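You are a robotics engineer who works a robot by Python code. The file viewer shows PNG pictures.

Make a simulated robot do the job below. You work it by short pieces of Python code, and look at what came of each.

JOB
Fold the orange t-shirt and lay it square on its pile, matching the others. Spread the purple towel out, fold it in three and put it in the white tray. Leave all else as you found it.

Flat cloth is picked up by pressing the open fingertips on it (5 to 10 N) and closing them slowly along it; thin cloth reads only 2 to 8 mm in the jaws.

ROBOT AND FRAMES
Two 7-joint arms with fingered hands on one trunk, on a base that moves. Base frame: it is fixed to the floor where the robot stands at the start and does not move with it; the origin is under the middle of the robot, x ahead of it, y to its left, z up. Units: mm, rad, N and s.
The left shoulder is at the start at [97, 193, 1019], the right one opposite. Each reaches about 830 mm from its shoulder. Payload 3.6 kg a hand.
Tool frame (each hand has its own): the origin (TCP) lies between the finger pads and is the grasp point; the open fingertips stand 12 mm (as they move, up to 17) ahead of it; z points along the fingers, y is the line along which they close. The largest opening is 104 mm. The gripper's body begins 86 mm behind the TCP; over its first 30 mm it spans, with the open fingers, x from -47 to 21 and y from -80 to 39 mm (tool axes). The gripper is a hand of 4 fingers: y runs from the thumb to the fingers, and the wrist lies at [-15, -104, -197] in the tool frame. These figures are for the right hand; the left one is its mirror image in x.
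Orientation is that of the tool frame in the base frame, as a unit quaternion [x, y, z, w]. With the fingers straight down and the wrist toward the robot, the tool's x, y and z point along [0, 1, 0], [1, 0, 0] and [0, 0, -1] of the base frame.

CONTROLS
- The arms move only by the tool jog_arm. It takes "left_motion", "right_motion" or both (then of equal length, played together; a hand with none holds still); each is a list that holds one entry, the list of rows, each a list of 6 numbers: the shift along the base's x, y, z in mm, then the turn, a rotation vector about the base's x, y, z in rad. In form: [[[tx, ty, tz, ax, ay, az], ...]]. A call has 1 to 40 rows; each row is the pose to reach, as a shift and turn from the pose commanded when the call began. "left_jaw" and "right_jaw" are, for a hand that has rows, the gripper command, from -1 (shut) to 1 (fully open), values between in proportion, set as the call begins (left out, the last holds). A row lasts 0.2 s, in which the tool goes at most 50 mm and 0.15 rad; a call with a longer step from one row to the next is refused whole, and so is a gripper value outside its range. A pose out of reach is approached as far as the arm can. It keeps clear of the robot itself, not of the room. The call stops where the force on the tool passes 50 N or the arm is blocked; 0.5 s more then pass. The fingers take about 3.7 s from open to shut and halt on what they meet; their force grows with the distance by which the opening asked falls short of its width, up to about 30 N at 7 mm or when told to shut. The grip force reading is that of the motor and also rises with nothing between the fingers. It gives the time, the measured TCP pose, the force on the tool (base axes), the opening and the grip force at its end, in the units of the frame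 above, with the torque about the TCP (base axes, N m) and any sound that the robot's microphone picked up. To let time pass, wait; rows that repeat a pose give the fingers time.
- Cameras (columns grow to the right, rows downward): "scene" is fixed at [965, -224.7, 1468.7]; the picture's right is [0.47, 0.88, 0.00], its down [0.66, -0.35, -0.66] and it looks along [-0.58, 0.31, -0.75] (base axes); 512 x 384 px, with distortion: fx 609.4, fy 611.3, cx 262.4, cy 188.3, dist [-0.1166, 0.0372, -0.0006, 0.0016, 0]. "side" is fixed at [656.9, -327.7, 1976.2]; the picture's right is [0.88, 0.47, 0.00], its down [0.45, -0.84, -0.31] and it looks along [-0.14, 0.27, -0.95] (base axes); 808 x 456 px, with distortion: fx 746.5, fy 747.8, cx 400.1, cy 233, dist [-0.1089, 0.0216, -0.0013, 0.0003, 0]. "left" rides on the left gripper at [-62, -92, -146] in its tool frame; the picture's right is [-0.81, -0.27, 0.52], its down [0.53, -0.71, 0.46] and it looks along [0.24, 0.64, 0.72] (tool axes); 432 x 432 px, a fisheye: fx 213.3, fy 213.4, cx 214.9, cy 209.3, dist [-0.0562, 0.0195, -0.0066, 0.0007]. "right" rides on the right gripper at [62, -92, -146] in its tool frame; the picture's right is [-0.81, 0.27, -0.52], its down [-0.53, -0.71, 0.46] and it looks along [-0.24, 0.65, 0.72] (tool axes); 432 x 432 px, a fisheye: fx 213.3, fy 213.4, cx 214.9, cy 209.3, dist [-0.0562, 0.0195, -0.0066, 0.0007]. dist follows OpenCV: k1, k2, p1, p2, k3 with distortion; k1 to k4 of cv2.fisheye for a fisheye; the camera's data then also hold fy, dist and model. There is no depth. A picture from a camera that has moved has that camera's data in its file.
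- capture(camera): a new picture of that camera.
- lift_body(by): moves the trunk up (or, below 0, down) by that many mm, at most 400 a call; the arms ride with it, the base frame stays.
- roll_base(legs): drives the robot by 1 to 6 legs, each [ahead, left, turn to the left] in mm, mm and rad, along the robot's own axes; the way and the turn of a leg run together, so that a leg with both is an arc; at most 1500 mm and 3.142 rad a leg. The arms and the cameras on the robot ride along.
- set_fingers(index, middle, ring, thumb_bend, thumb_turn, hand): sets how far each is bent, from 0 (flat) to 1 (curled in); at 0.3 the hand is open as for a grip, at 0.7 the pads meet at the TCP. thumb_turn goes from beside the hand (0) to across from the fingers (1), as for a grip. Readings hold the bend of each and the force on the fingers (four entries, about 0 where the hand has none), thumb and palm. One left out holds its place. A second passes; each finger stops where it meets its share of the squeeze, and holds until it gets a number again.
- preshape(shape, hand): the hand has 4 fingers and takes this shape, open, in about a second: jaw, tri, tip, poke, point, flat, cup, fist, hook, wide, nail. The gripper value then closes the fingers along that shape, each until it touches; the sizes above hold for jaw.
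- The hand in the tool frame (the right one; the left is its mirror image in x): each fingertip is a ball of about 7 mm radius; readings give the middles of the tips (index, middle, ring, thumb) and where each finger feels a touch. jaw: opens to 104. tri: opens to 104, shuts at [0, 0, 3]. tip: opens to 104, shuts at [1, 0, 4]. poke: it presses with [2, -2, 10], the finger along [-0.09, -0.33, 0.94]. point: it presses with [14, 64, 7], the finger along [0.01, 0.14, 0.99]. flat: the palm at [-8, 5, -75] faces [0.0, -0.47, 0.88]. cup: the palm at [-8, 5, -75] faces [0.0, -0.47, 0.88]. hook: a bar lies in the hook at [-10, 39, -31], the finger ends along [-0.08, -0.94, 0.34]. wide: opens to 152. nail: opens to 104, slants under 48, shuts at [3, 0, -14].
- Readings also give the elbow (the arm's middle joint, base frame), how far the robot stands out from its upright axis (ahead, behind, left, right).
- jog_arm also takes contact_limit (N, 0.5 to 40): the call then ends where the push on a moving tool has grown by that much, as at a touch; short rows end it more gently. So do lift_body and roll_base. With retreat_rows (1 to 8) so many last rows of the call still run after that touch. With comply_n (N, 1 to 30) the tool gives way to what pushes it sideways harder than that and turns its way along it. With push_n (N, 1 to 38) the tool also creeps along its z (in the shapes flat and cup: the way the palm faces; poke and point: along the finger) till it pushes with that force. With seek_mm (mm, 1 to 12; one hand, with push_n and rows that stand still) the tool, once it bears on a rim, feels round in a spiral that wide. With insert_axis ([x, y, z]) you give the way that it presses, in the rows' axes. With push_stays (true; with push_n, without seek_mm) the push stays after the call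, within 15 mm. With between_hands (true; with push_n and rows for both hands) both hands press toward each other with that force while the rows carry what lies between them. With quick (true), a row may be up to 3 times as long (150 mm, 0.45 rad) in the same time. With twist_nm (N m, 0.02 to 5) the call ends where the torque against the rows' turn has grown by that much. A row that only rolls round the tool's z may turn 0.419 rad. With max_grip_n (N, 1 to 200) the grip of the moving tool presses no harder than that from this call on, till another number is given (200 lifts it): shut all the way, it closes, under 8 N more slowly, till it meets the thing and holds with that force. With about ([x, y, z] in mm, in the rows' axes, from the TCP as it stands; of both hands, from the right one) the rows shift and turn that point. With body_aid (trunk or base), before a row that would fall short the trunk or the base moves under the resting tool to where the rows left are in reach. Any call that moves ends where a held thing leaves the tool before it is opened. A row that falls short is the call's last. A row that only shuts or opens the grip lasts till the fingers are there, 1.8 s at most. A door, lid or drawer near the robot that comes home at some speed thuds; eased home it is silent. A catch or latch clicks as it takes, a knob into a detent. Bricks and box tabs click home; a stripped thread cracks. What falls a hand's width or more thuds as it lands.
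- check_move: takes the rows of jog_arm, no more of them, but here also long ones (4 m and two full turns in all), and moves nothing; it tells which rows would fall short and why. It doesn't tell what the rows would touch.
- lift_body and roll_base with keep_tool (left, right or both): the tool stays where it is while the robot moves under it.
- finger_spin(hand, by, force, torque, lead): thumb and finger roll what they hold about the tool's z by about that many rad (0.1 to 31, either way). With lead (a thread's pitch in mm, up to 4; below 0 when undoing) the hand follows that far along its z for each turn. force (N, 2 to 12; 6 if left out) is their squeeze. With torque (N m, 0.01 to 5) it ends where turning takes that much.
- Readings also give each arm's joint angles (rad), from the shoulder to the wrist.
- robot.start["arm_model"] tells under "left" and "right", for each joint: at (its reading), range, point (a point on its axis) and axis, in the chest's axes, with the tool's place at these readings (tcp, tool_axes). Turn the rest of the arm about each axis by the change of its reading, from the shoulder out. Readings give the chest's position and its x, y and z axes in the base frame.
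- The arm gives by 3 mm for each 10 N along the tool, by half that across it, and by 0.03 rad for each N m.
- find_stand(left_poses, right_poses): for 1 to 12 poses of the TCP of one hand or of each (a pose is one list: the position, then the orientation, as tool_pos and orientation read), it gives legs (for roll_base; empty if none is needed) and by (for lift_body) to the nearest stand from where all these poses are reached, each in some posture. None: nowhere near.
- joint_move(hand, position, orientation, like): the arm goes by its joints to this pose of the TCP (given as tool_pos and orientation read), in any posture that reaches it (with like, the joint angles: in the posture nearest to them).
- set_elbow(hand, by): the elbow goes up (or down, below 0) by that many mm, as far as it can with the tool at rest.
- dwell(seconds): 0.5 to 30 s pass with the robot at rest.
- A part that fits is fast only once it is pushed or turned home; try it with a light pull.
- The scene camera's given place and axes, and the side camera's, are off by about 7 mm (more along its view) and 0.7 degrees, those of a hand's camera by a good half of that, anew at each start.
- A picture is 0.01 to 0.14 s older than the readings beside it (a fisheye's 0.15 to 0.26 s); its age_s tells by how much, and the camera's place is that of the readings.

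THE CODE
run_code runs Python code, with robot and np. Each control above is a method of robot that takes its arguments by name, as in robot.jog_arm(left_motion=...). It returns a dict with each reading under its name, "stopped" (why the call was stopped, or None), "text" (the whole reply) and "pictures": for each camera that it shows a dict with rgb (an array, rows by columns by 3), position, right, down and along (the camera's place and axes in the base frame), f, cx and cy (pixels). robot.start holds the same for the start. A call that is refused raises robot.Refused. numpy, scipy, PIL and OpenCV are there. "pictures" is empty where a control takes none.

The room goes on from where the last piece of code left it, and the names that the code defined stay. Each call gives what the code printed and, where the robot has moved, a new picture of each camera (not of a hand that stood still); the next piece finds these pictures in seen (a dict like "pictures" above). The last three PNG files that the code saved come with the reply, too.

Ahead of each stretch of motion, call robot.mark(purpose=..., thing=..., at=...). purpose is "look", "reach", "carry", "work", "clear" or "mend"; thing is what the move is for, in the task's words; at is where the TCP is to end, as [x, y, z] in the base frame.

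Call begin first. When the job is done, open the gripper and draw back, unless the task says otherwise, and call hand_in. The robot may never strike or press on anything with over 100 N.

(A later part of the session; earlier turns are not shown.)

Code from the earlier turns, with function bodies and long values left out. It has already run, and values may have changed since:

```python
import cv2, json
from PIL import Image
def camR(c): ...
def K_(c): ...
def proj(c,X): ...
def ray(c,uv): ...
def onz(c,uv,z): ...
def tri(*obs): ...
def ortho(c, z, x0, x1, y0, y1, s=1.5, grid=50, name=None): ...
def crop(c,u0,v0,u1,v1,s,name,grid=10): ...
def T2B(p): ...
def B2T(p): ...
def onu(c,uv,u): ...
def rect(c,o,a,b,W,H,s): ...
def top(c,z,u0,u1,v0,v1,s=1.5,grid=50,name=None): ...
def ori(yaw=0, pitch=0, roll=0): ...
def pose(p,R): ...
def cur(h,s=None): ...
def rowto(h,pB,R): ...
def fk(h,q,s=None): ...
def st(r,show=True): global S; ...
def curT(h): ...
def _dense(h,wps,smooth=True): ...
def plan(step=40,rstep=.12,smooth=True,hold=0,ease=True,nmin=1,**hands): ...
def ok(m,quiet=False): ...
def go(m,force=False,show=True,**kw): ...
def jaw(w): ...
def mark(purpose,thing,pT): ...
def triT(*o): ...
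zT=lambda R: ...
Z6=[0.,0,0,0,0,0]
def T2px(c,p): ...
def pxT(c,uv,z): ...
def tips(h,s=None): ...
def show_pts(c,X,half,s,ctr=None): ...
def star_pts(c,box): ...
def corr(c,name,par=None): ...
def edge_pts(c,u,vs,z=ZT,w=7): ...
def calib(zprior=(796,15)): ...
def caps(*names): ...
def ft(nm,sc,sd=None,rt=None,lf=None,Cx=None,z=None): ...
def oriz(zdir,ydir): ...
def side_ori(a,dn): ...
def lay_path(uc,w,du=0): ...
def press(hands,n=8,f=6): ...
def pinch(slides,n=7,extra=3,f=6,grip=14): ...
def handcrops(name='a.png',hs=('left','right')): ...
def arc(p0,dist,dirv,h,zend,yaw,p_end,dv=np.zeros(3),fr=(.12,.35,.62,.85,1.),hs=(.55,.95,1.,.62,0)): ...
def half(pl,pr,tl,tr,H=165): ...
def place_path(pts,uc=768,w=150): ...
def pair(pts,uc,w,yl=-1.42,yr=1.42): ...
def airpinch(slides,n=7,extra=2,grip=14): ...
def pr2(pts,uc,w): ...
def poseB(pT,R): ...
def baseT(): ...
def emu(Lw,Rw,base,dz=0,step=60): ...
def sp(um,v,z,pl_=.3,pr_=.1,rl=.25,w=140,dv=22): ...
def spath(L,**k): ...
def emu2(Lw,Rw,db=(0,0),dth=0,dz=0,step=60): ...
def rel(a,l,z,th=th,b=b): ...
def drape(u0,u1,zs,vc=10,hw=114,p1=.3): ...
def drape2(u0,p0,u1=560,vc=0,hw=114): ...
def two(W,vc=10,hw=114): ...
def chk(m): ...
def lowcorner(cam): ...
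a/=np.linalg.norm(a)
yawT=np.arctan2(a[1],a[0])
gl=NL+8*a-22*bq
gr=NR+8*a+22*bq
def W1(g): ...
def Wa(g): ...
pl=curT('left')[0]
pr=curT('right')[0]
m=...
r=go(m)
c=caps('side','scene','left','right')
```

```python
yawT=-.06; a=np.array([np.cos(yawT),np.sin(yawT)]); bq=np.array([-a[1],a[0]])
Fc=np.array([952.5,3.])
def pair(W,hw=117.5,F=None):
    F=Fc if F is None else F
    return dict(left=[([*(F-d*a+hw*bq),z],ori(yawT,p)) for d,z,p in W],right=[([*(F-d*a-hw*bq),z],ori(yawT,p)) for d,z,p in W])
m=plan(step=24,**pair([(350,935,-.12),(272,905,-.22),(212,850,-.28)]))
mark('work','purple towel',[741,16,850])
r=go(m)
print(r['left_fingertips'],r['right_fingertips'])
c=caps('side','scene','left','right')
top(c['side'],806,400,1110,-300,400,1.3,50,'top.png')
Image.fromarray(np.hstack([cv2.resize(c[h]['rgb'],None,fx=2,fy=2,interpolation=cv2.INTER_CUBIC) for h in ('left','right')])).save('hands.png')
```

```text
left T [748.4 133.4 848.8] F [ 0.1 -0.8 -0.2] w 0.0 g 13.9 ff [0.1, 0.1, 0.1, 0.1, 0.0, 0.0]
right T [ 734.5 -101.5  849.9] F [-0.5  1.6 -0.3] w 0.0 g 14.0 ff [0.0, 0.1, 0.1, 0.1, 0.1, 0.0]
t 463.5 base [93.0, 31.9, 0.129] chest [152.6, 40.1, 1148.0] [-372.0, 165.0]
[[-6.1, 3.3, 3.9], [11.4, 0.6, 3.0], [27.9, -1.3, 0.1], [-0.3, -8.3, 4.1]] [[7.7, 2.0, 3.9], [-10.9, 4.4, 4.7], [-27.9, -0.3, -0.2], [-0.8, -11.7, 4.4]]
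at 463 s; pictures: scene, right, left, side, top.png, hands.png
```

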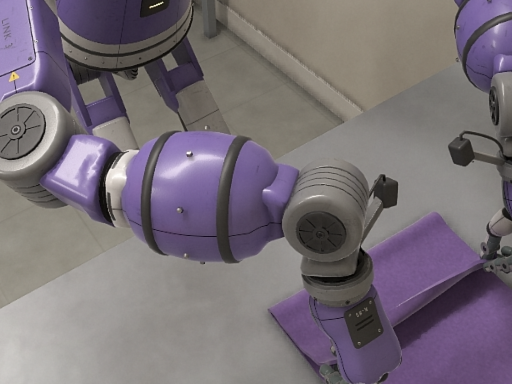

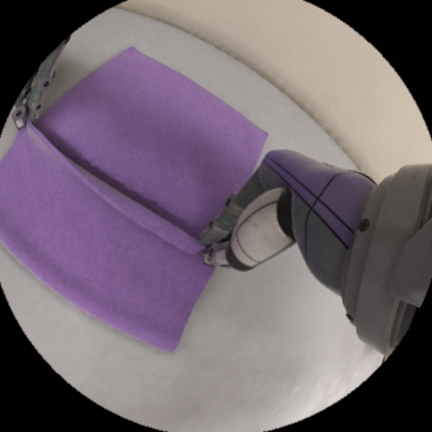

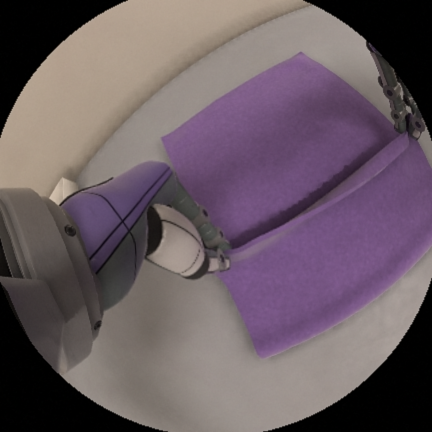

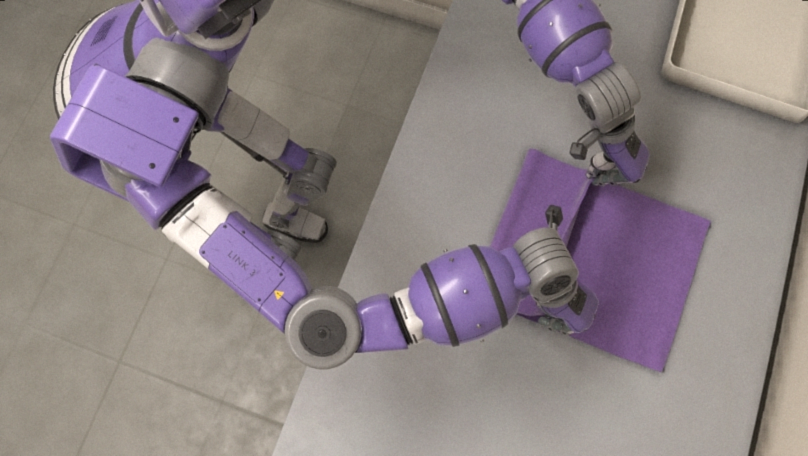

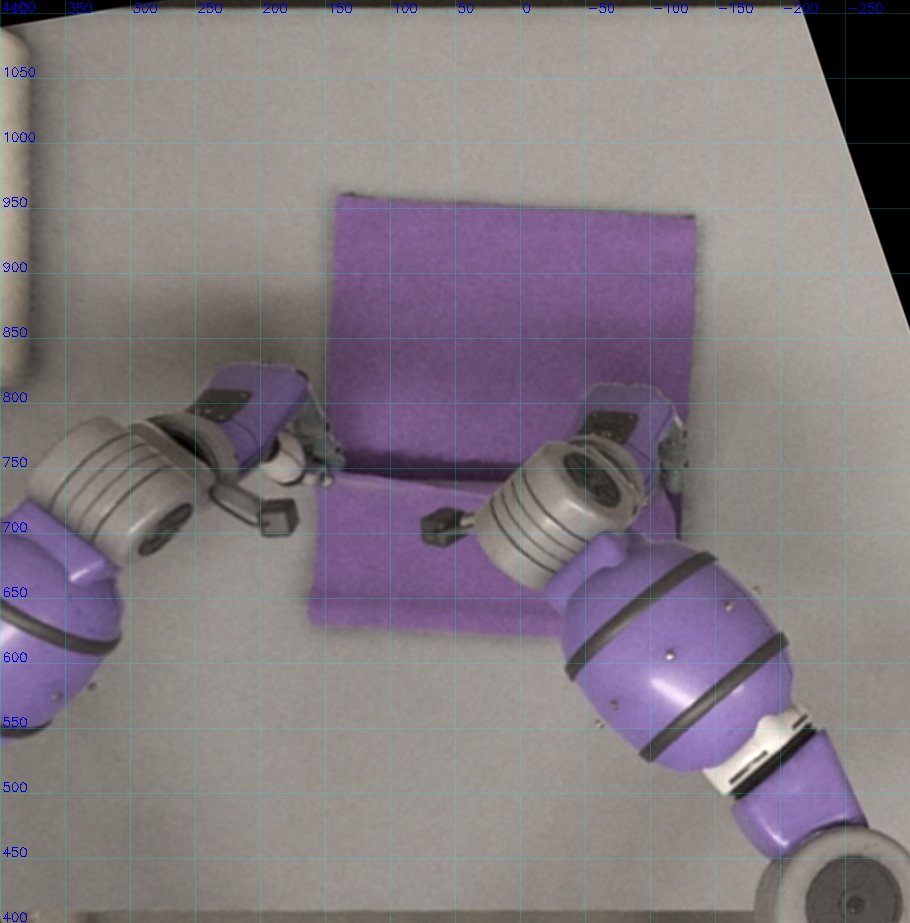

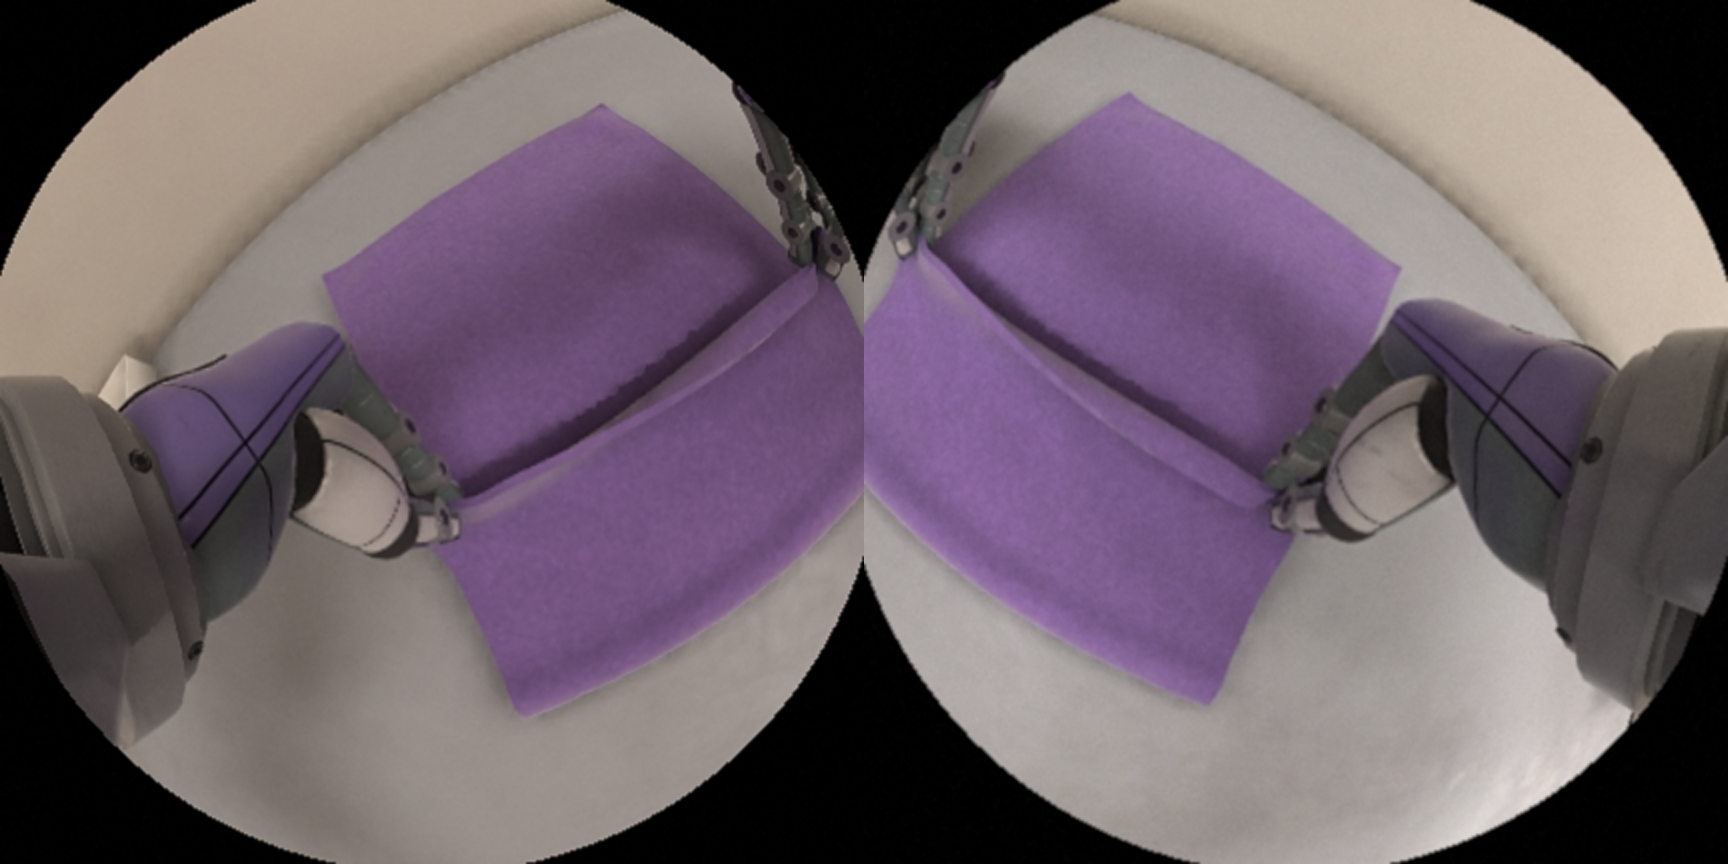

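```python
for p in (-.45,-.38,-.3):
    m=plan(step=14,**pair([(182,828,p)],hw=116)); t=chk(m); print(p,t)
    if t=='ok': break
mark('work','purple towel',[771,14,828])
r=go(m)
c=caps('side','left','right')
top(c['side'],806,400,1110,-300,400,1.3,50,'top.png')
Image.fromarray(np.hstack([cv2.resize(c[h]['rgb'],None,fx=2,fy=2,interpolation=cv2.INTER_CUBIC) for h in ('left','right')])).save('hands.png')
```

```text
-0.45 ok
left T [776.9 129.5 828.7] F [ 0.2 -0.1 -0.4] w 0.0 g 13.2 ff [0.1, 0.1, 0.1, 0.0, 0.1, 0.1]
right T [ 763.6 -102.   828.5] F [-0.4  0.6 -0.3] w 0.0 g 13.9 ff [0.0, 0.0, 0.0, 0.0, 0.0, 0.0]
t 464.8 base [93.0, 31.9, 0.129] chest [152.6, 40.1, 1148.0] [-372.0, 165.0]
at 465 s; pictures: scene, right, left, side, top.png, hands.png
```

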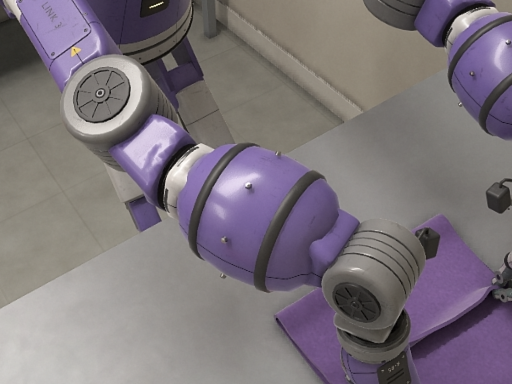

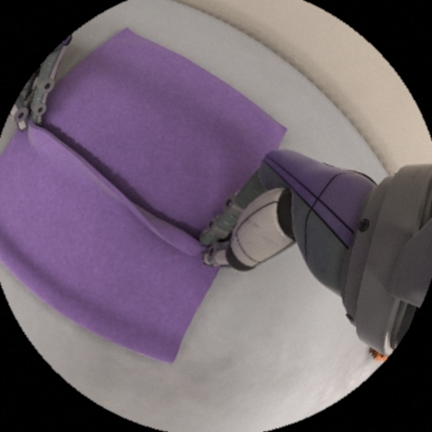

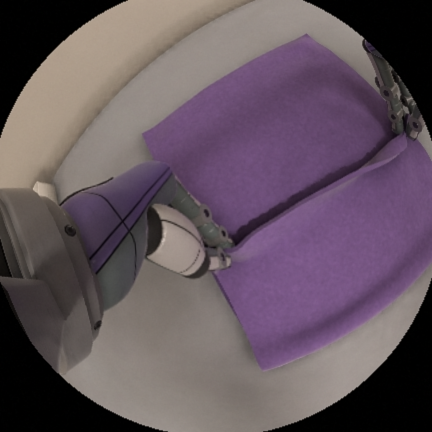

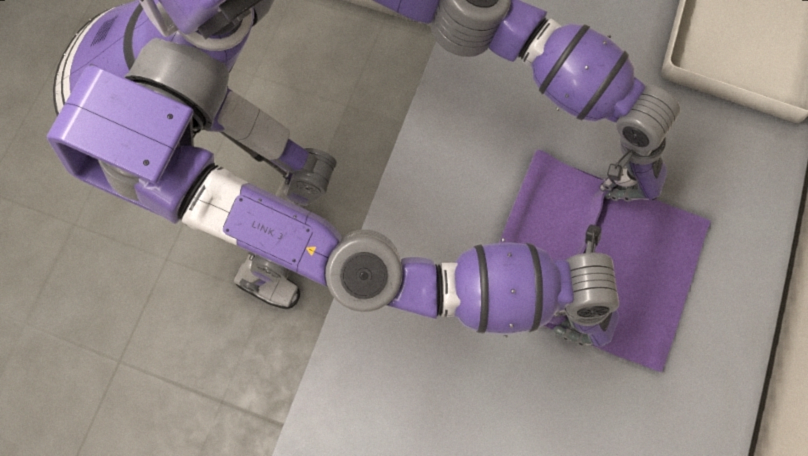

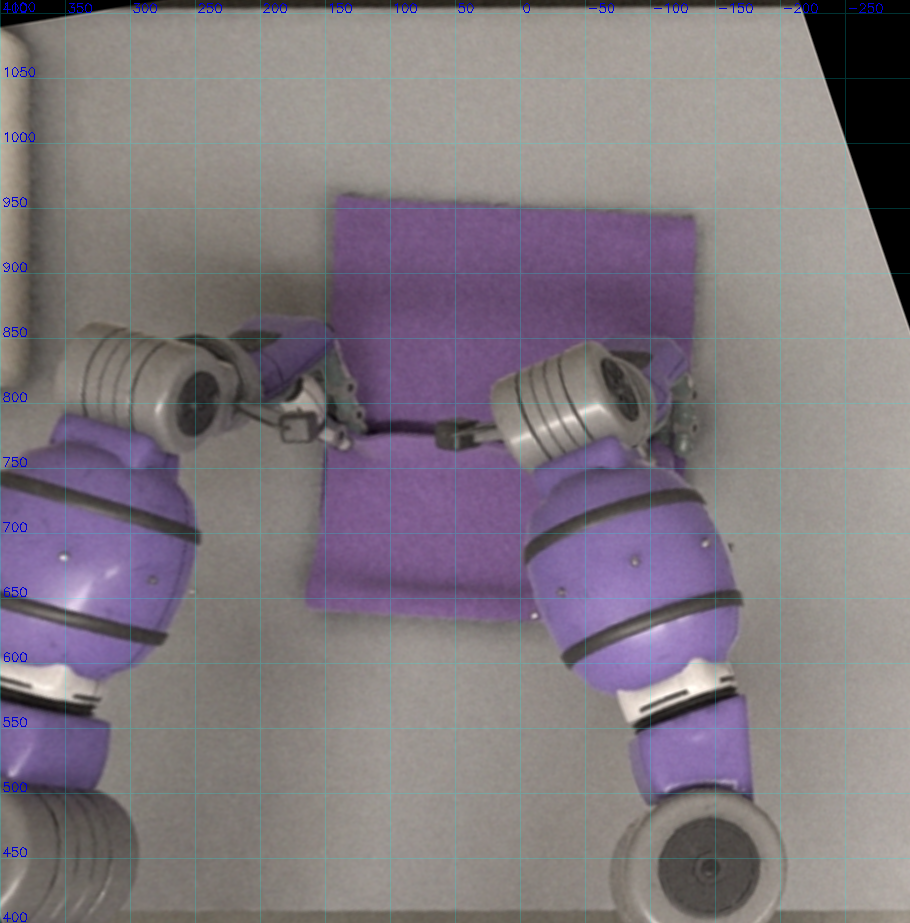

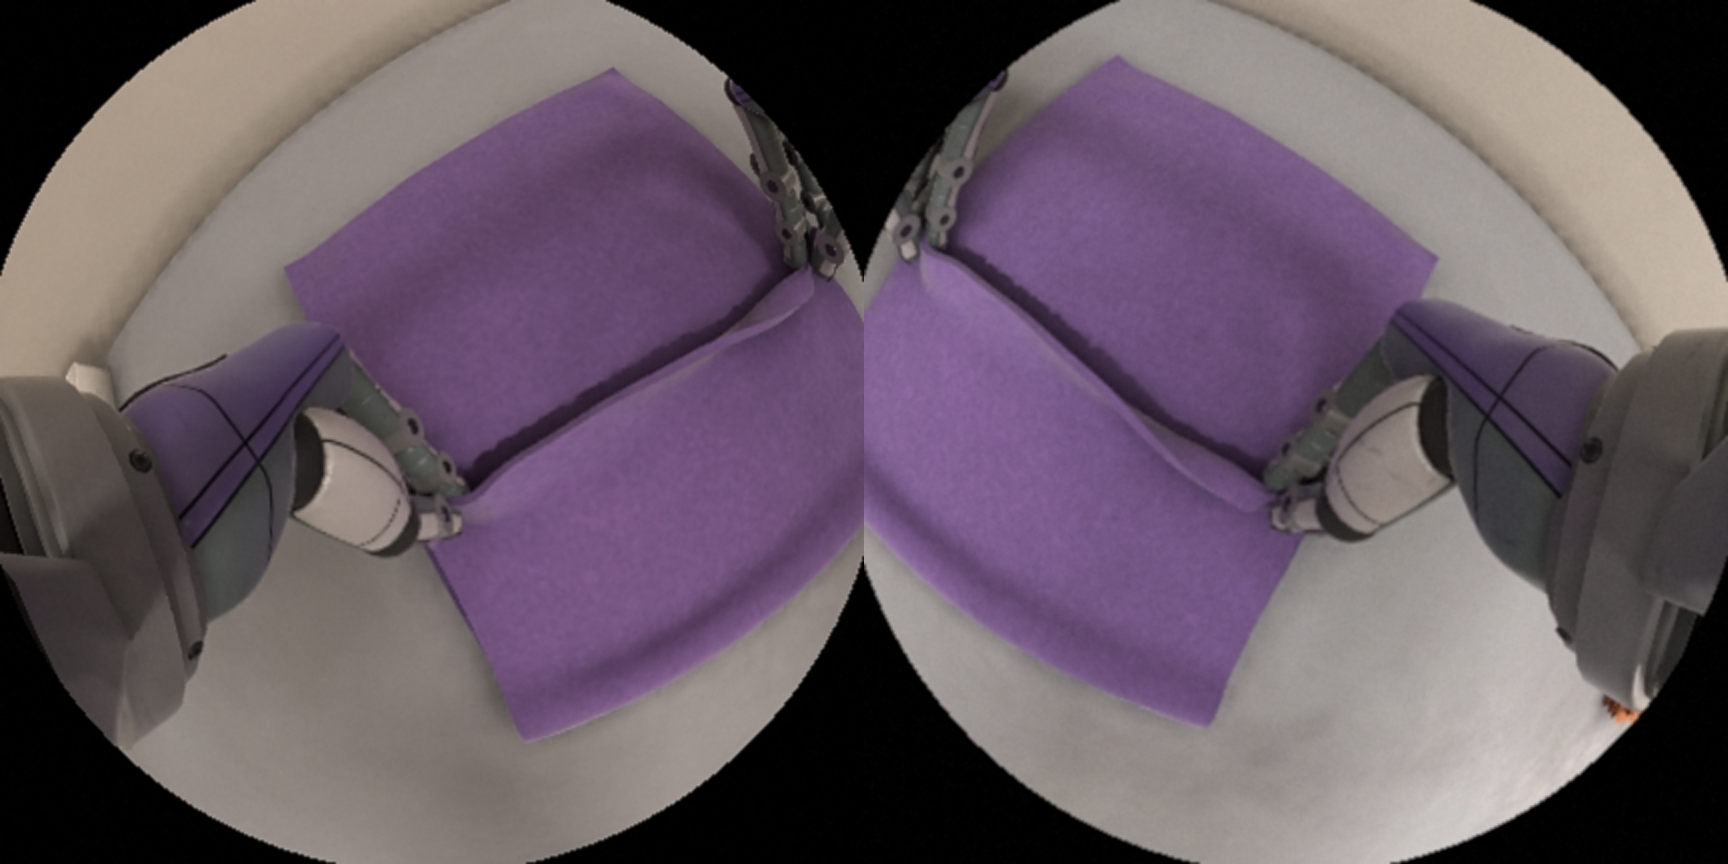

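```python
mark('clear','purple towel',[790,14,875])
r=st(robot.jog_arm(left_motion=[[Z6]],right_motion=[[Z6]],left_jaw=jaw(36),right_jaw=jaw(36)))
print(r['left_fingertips'],r['right_fingertips'])
if r['left_gripper_force']<3 and r['right_gripper_force']<3:
    m=plan(step=25,**pair([(172,852,-.35),(150,878,-.15)],hw=116))
    r=go(m)
c=caps('side','left','right')
top(c['side'],806,400,1110,-300,400,1.3,50,'top.png')
Image.fromarray(np.hstack([cv2.resize(c[h]['rgb'],None,fx=2,fy=2,interpolation=cv2.INTER_CUBIC) for h in ('left','right')])).save('hands.png')
```

```text
left T [777.  129.7 828.5] F [ 0.3 -0.  -0.4] w 35.5 g 0.0 ff [0.0, 0.1, 0.1, 0.0, 0.0, 0.1]
right T [ 763.6 -102.3  828.5] F [-0.8  0.3 -0.3] w 38.0 g 0.1 ff [0.1, 0.0, 0.1, 0.1, 0.0, 0.1]
t 466.3 base [93.1, 31.9, 0.129] chest [152.7, 40.1, 1148.0] [-372.0, 165.0]
[[-6.3, 24.8, 3.8], [10.6, 25.0, 3.0], [27.3, 24.9, 0.2], [0.5, -27.3, 3.6]] [[5.8, 24.8, 3.9], [-10.7, 25.0, 4.3], [-27.8, 26.2, -0.4], [-0.4, -25.8, 2.9]]
left T [810.9 127.4 878.1] F [ 0.1 -0.  -0.4] w 35.5 g 0.1 ff [0.1, 0.0, 0.0, 0.0, 0.0, 0.0]
right T [ 795.8 -103.4  877.9] F [-0.7  0.4 -0.2] w 38.0 g 0.1 ff [0.1, 0.0, 0.0, 0.1, 0.0, 0.0]
t 467.5 base [93.1, 31.9, 0.129] chest [152.6, 40.0, 1148.4] [-372.0, 165.0]
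at 467 s; pictures: scene, right, left, side, top.png, hands.png
```

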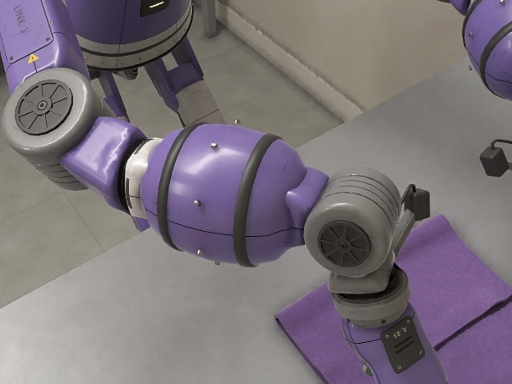

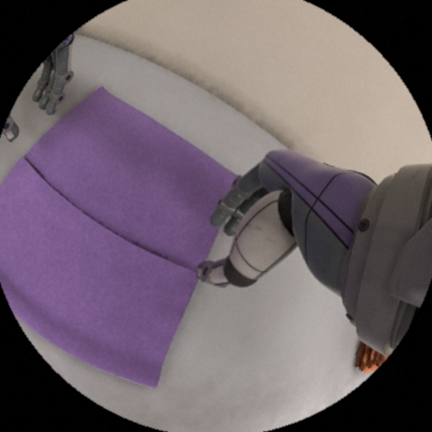

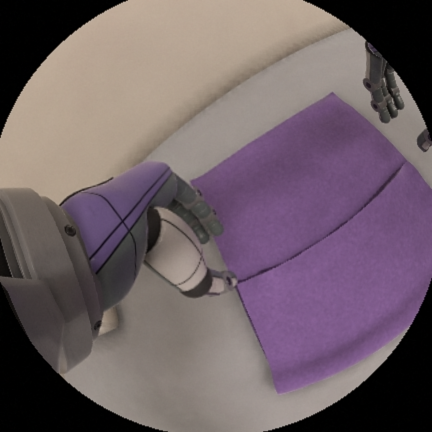

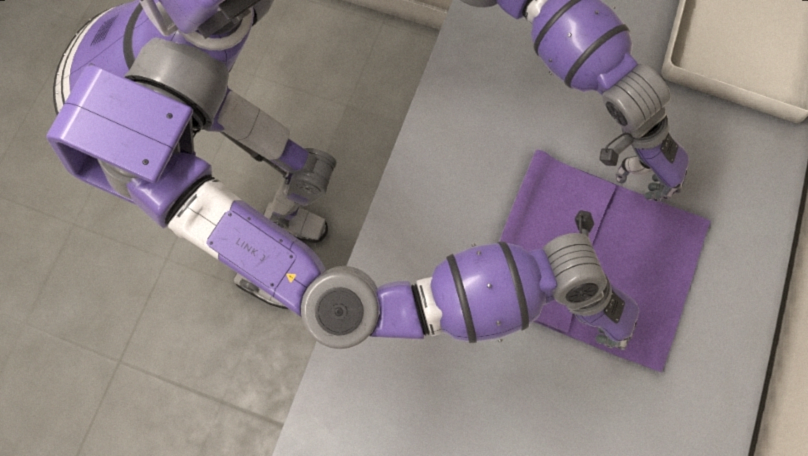

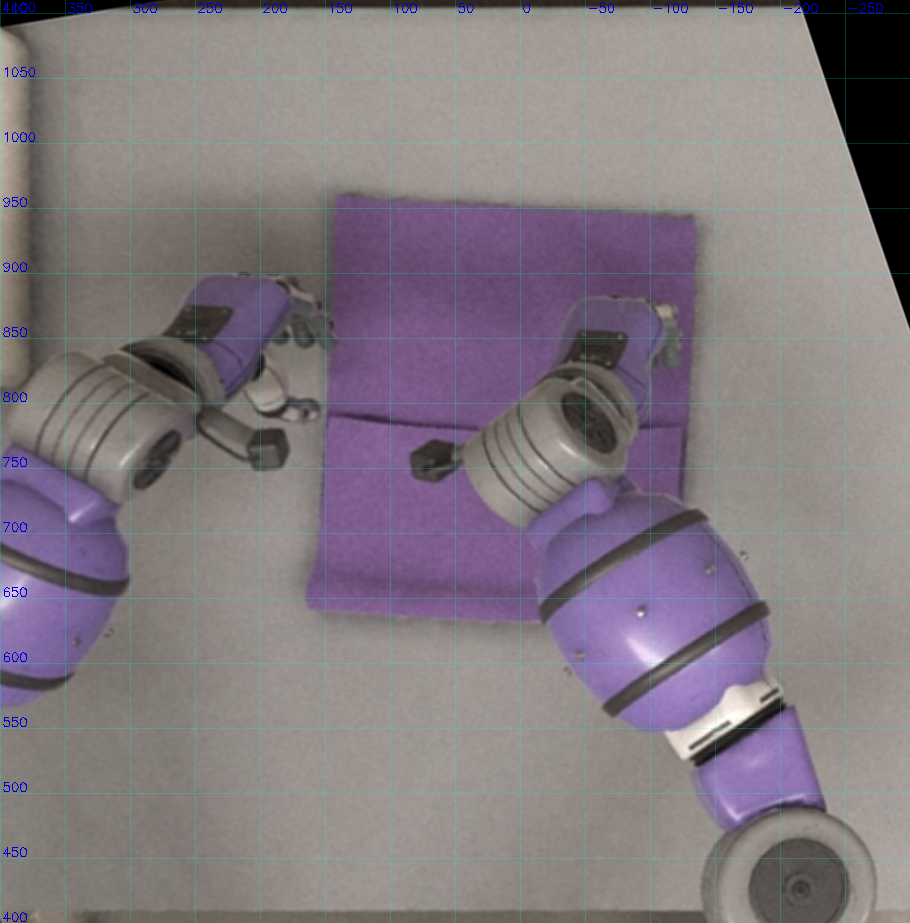

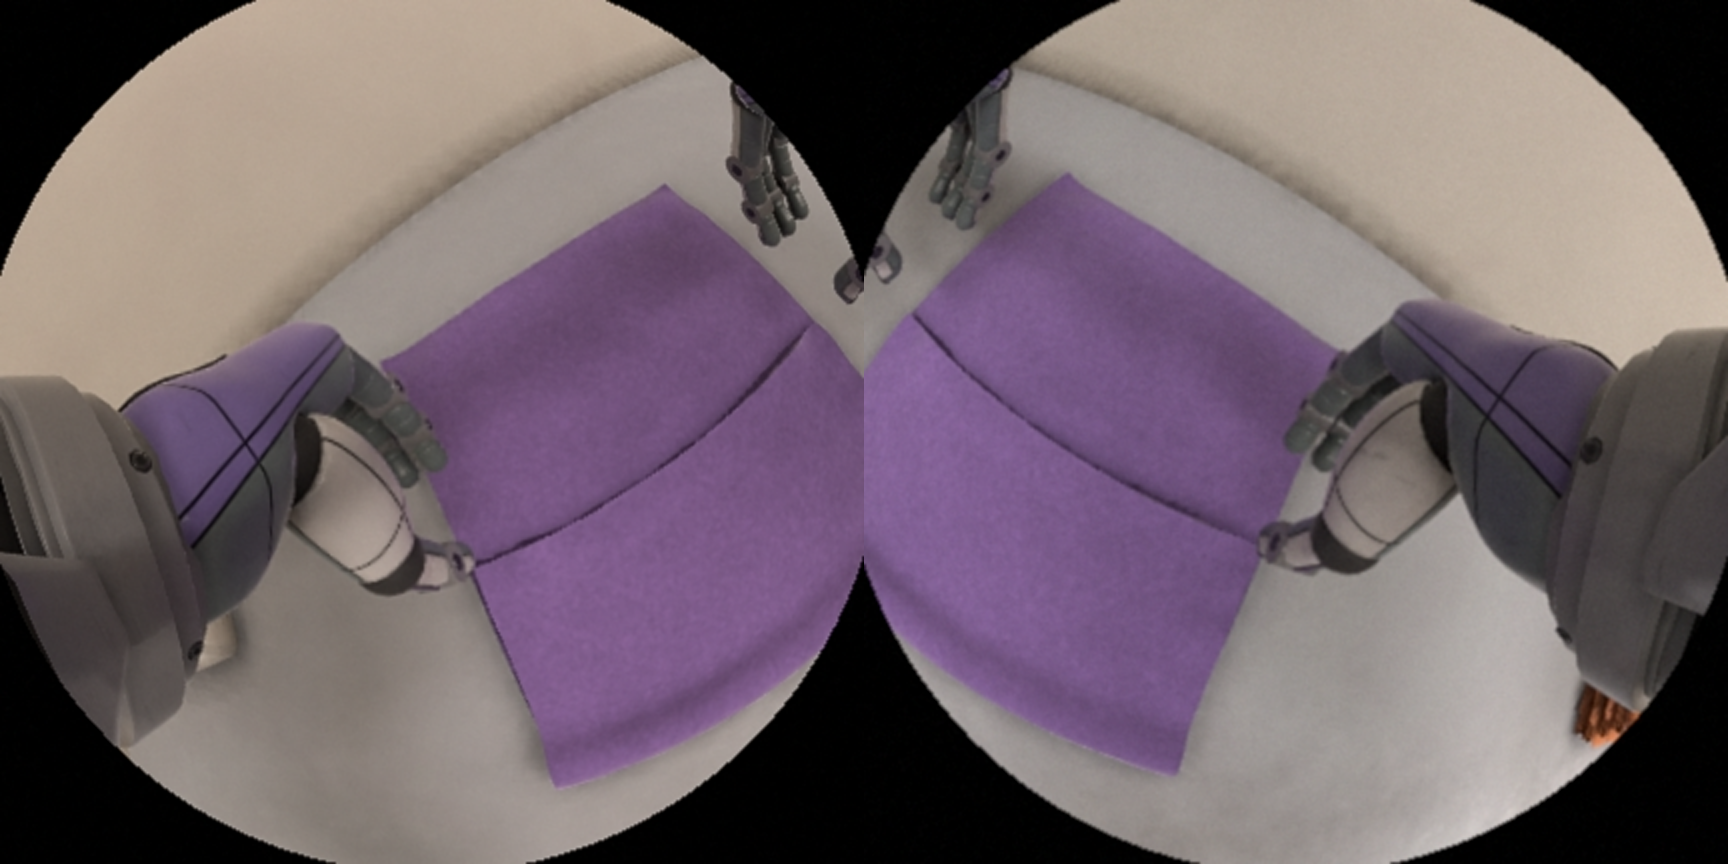

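```python
Fc=np.array([952.5,4.])
print(baseT())
for bu in (195,205):
    Wp=pair([(60,872,0),(8,850,0),(8,812,0)],hw=117)
    print(bu,emu2(Wp['left'],Wp['right'],db=(bu-baseT()[0],0),step=40))
    Wp=pair([(20,850,0),(160,930,.2),(310,832,.45)],hw=117)
    print(bu,emu2(Wp['left'],Wp['right'],db=(bu-baseT()[0],0),step=40))
```

```text
[96.6405346  18.59642631  0.        ]
195 ok
195 ok
205 ok
205 ok
at 467 s; pictures: scene, side
```

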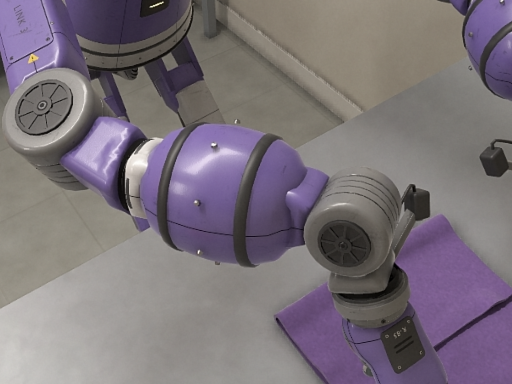

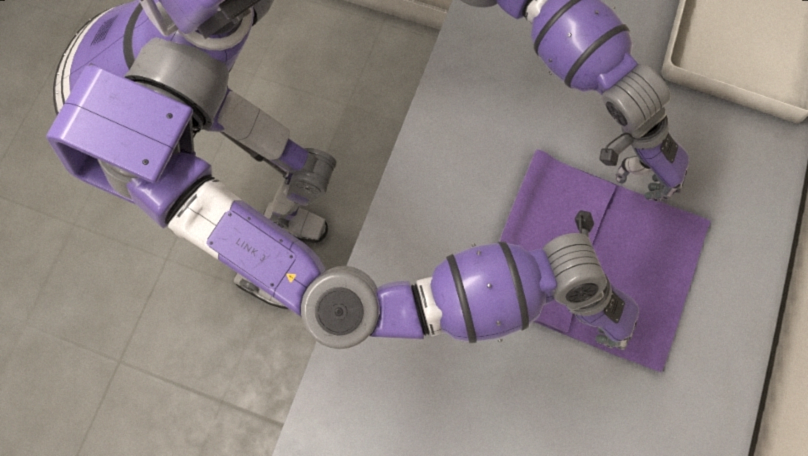

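```python
mark('reach','purple towel',[944,4,828])
r=st(robot.roll_base(legs=[[96,0,0]]))
print(baseT())
m=plan(step=30,**pair([(14,858,0),(8,828,0)],hw=117))
r=go(m)
c=caps('side','left','right')
top(c['side'],803,400,1110,-300,400,1.3,50,'top.png')
handcrops('hands.png');
```

```text
left T [905.9 127.6 877.4] F [ 0.2 -0.  -0.4] w 35.5 g 0.0 ff [0.1, 0.0, 0.0, 0.0, 0.0, 0.0]
right T [ 891.3 -103.5  877.3] F [-0.4  0.2 -0.5] w 38.0 g 0.2 ff [0.1, 0.0, 0.0, 0.0, 0.0, 0.0]
t 468.9 base [190.0, 43.0, 0.131] chest [247.3, 52.4, 1148.4] [-372.0, 164.0]
[194.14139321  16.06609605   0.        ]
left T [951.1 121.3 828.7] F [ 0.   0.  -0.2] w 35.5 g 0.2 ff [0.0, 0.1, 0.1, 0.1, 0.1, 0.1]
right T [ 936.6 -112.3  828.1] F [-0.5  0.2 -0.4] w 38.0 g 0.1 ff [0.0, 0.1, 0.0, 0.0, 0.1, 0.0]
t 470.7 base [190.3, 43.1, 0.131] chest [247.0, 52.3, 1148.4] [-372.0, 164.0]
at 471 s; pictures: scene, right, left, side, top.png, hands.png
```

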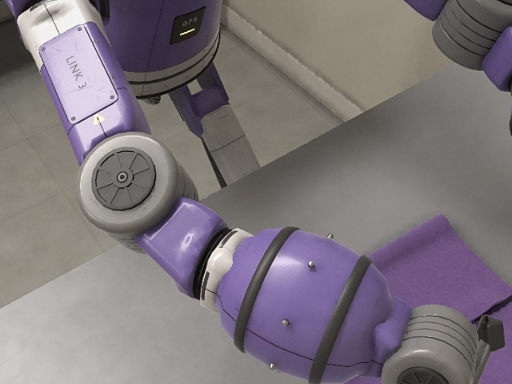

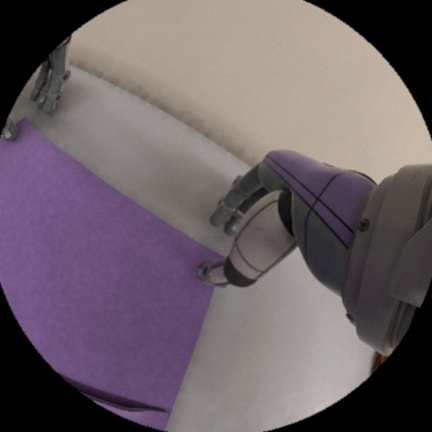

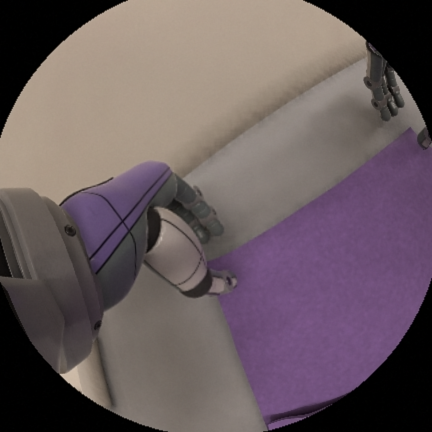

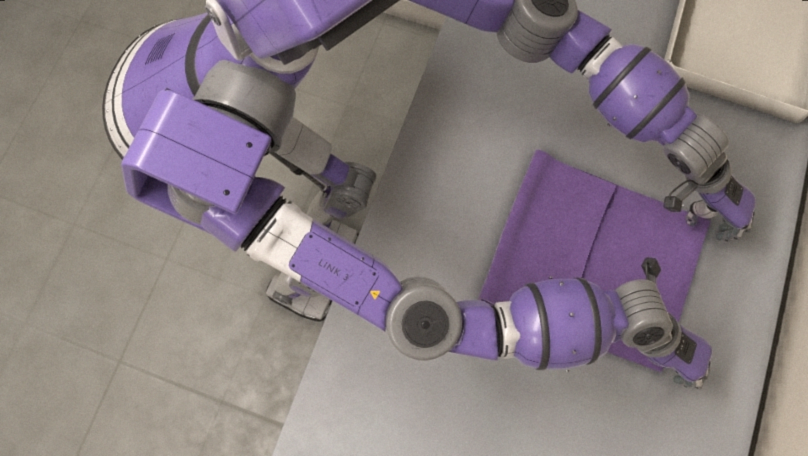

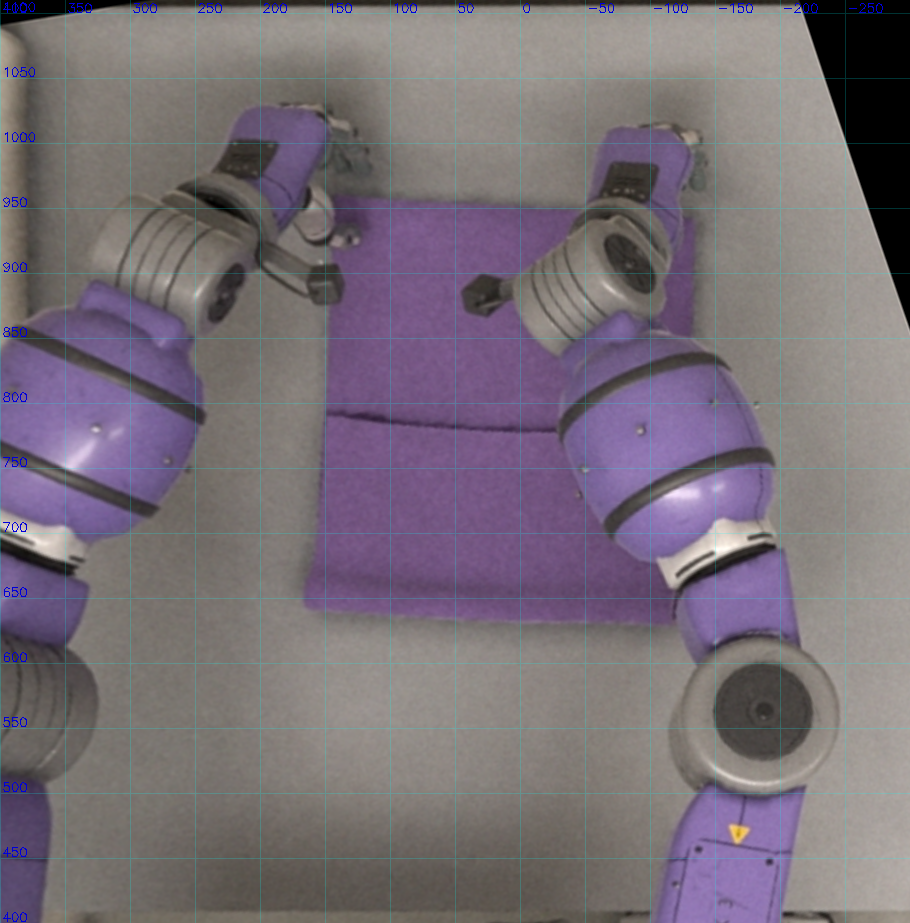

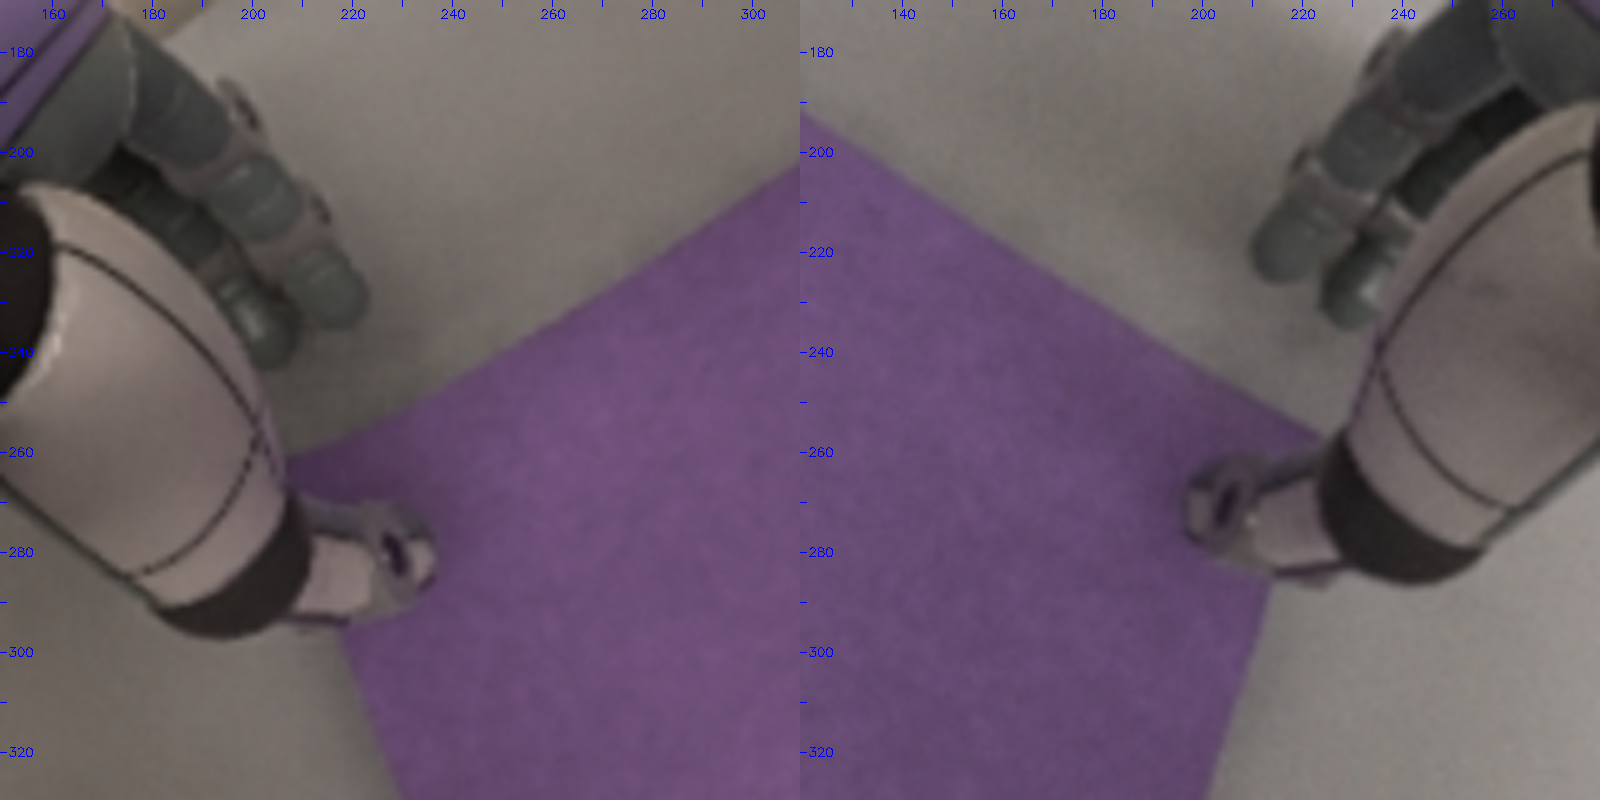

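```python
mark('reach','purple towel',[930,5,813])
r=press(['left','right'],n=9)
if r['left_tool_pos'][2]<817 and r['right_tool_pos'][2]<817:
    r=pinch({h:np.array([*(-15*a),0]) for h in ('left','right')})
handcrops('hands.png');
```

```text
left T [950.5 121.1 813.9] F [-0.3 -0.1  6. ] w 35.5 g 0.0 ff [0.0, 0.1, 0.0, 0.0, 0.0, 0.1]
right T [ 936.2 -112.   813.7] F [-0.5  0.5  6.9] w 35.8 g 0.1 ff [0.1, 0.0, 0.1, 0.1, 0.1, 0.0]
t 472.7 base [190.3, 43.1, 0.131] chest [245.8, 52.2, 1148.6] [-372.0, 164.0]
left T [936.2 119.9 815.1] F [-0.1 -2.3  6. ] w 0.0 g 14.0 ff [0.0, 0.1, 0.0, 0.0, 0.1, 0.0]
right T [ 921.7 -109.6  815.5] F [0.3 1.5 5.5] w 0.0 g 13.7 ff [0.0, 0.0, 0.1, 0.0, 0.1, 0.0]
t 475.0 base [190.3, 43.0, 0.131] chest [246.0, 52.0, 1148.5] [-372.0, 164.0]
left [[-4.1, 2.1, 4.5], [11.9, 0.7, 3.1], [28.0, -0.1, 0.6], [1.3, -12.5, 2.9]]
right [[4.3, 4.8, 5.0], [-10.7, 4.7, 4.7], [-28.3, 0.1, 0.1], [-1.1, -10.1, 3.8]]
at 475 s; pictures: scene, right, left, side, hands.png
```

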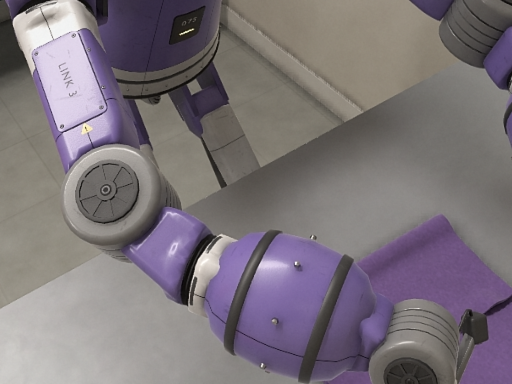

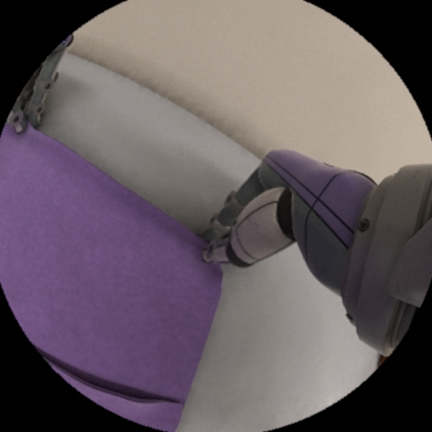

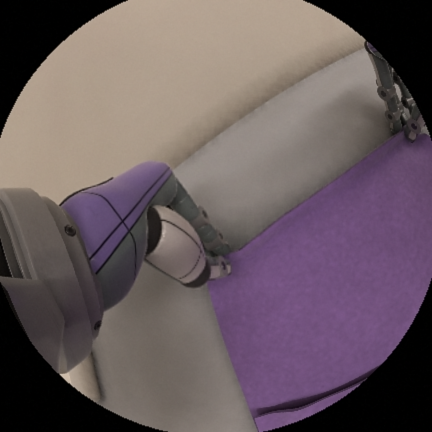

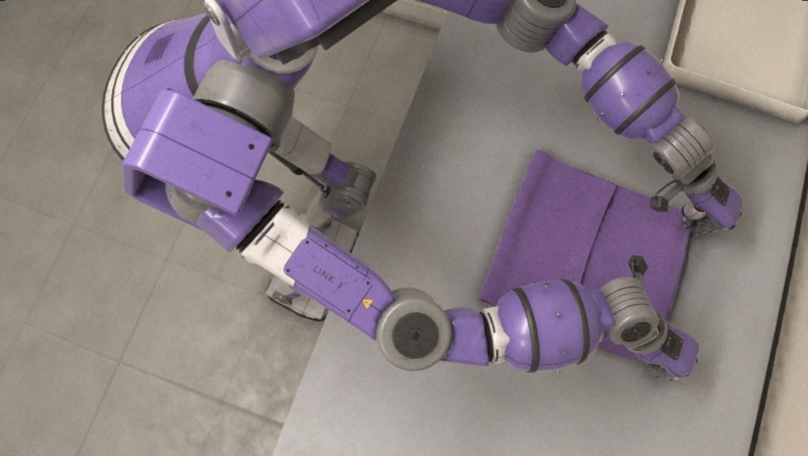

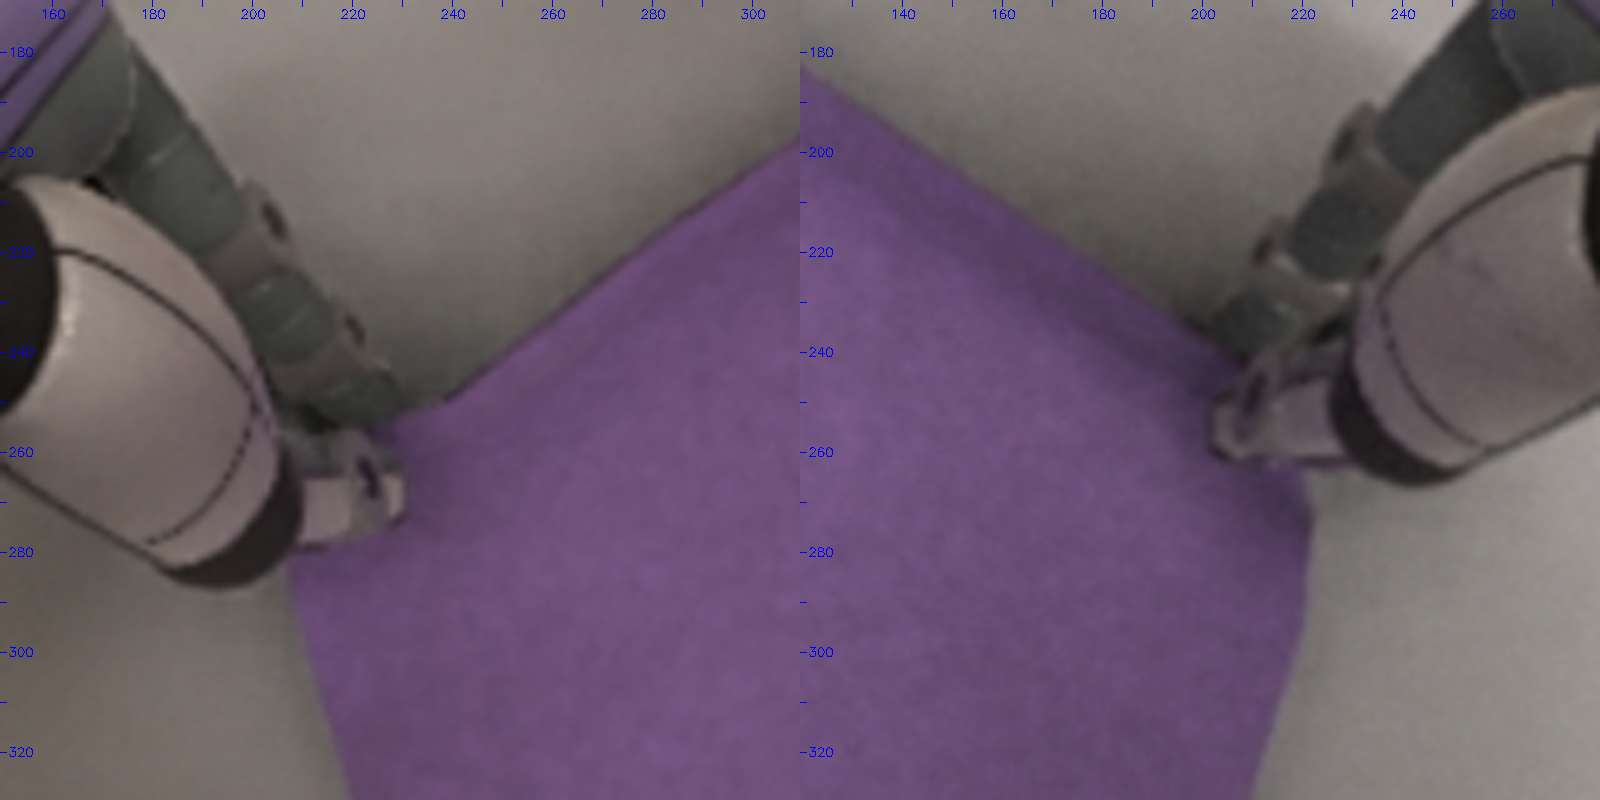

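```python
m=plan(step=16,**pair([(27,842,0.02),(42,872,.05)],hw=115))
mark('work','purple towel',[910,6,872])
r=go(m)
print(r['left_fingertips'],r['right_fingertips'])
c=caps('side','left','right')
top(c['side'],803,400,1110,-300,400,1.3,50,'top.png')
Image.fromarray(np.hstack([cv2.resize(c[h]['rgb'],None,fx=2,fy=2,interpolation=cv2.INTER_CUBIC) for h in ('left','right')])).save('hands.png')
```

```text
left T [917.5 123.7 868. ] F [-0.1 -1.1 -0.5] w 0.0 g 14.1 ff [0.0, 0.0, 0.0, 0.0, 0.0, 0.0]
right T [ 903.1 -109.9  868.1] F [-0.3  1.7 -0.4] w 0.0 g 14.2 ff [0.1, 0.0, 0.1, 0.1, 0.0, 0.1]
t 476.4 base [190.3, 43.1, 0.131] chest [247.1, 52.5, 1148.3] [-372.0, 164.0]
[[-4.1, 2.1, 4.5], [11.9, 0.7, 3.1], [28.0, -0.1, 0.6], [1.3, -12.5, 2.9]] [[4.3, 4.8, 5.0], [-10.7, 4.7, 4.7], [-28.3, 0.1, 0.1], [-0.9, -10.3, 4.1]]
at 476 s; pictures: scene, right, left, side, top.png, hands.png
```

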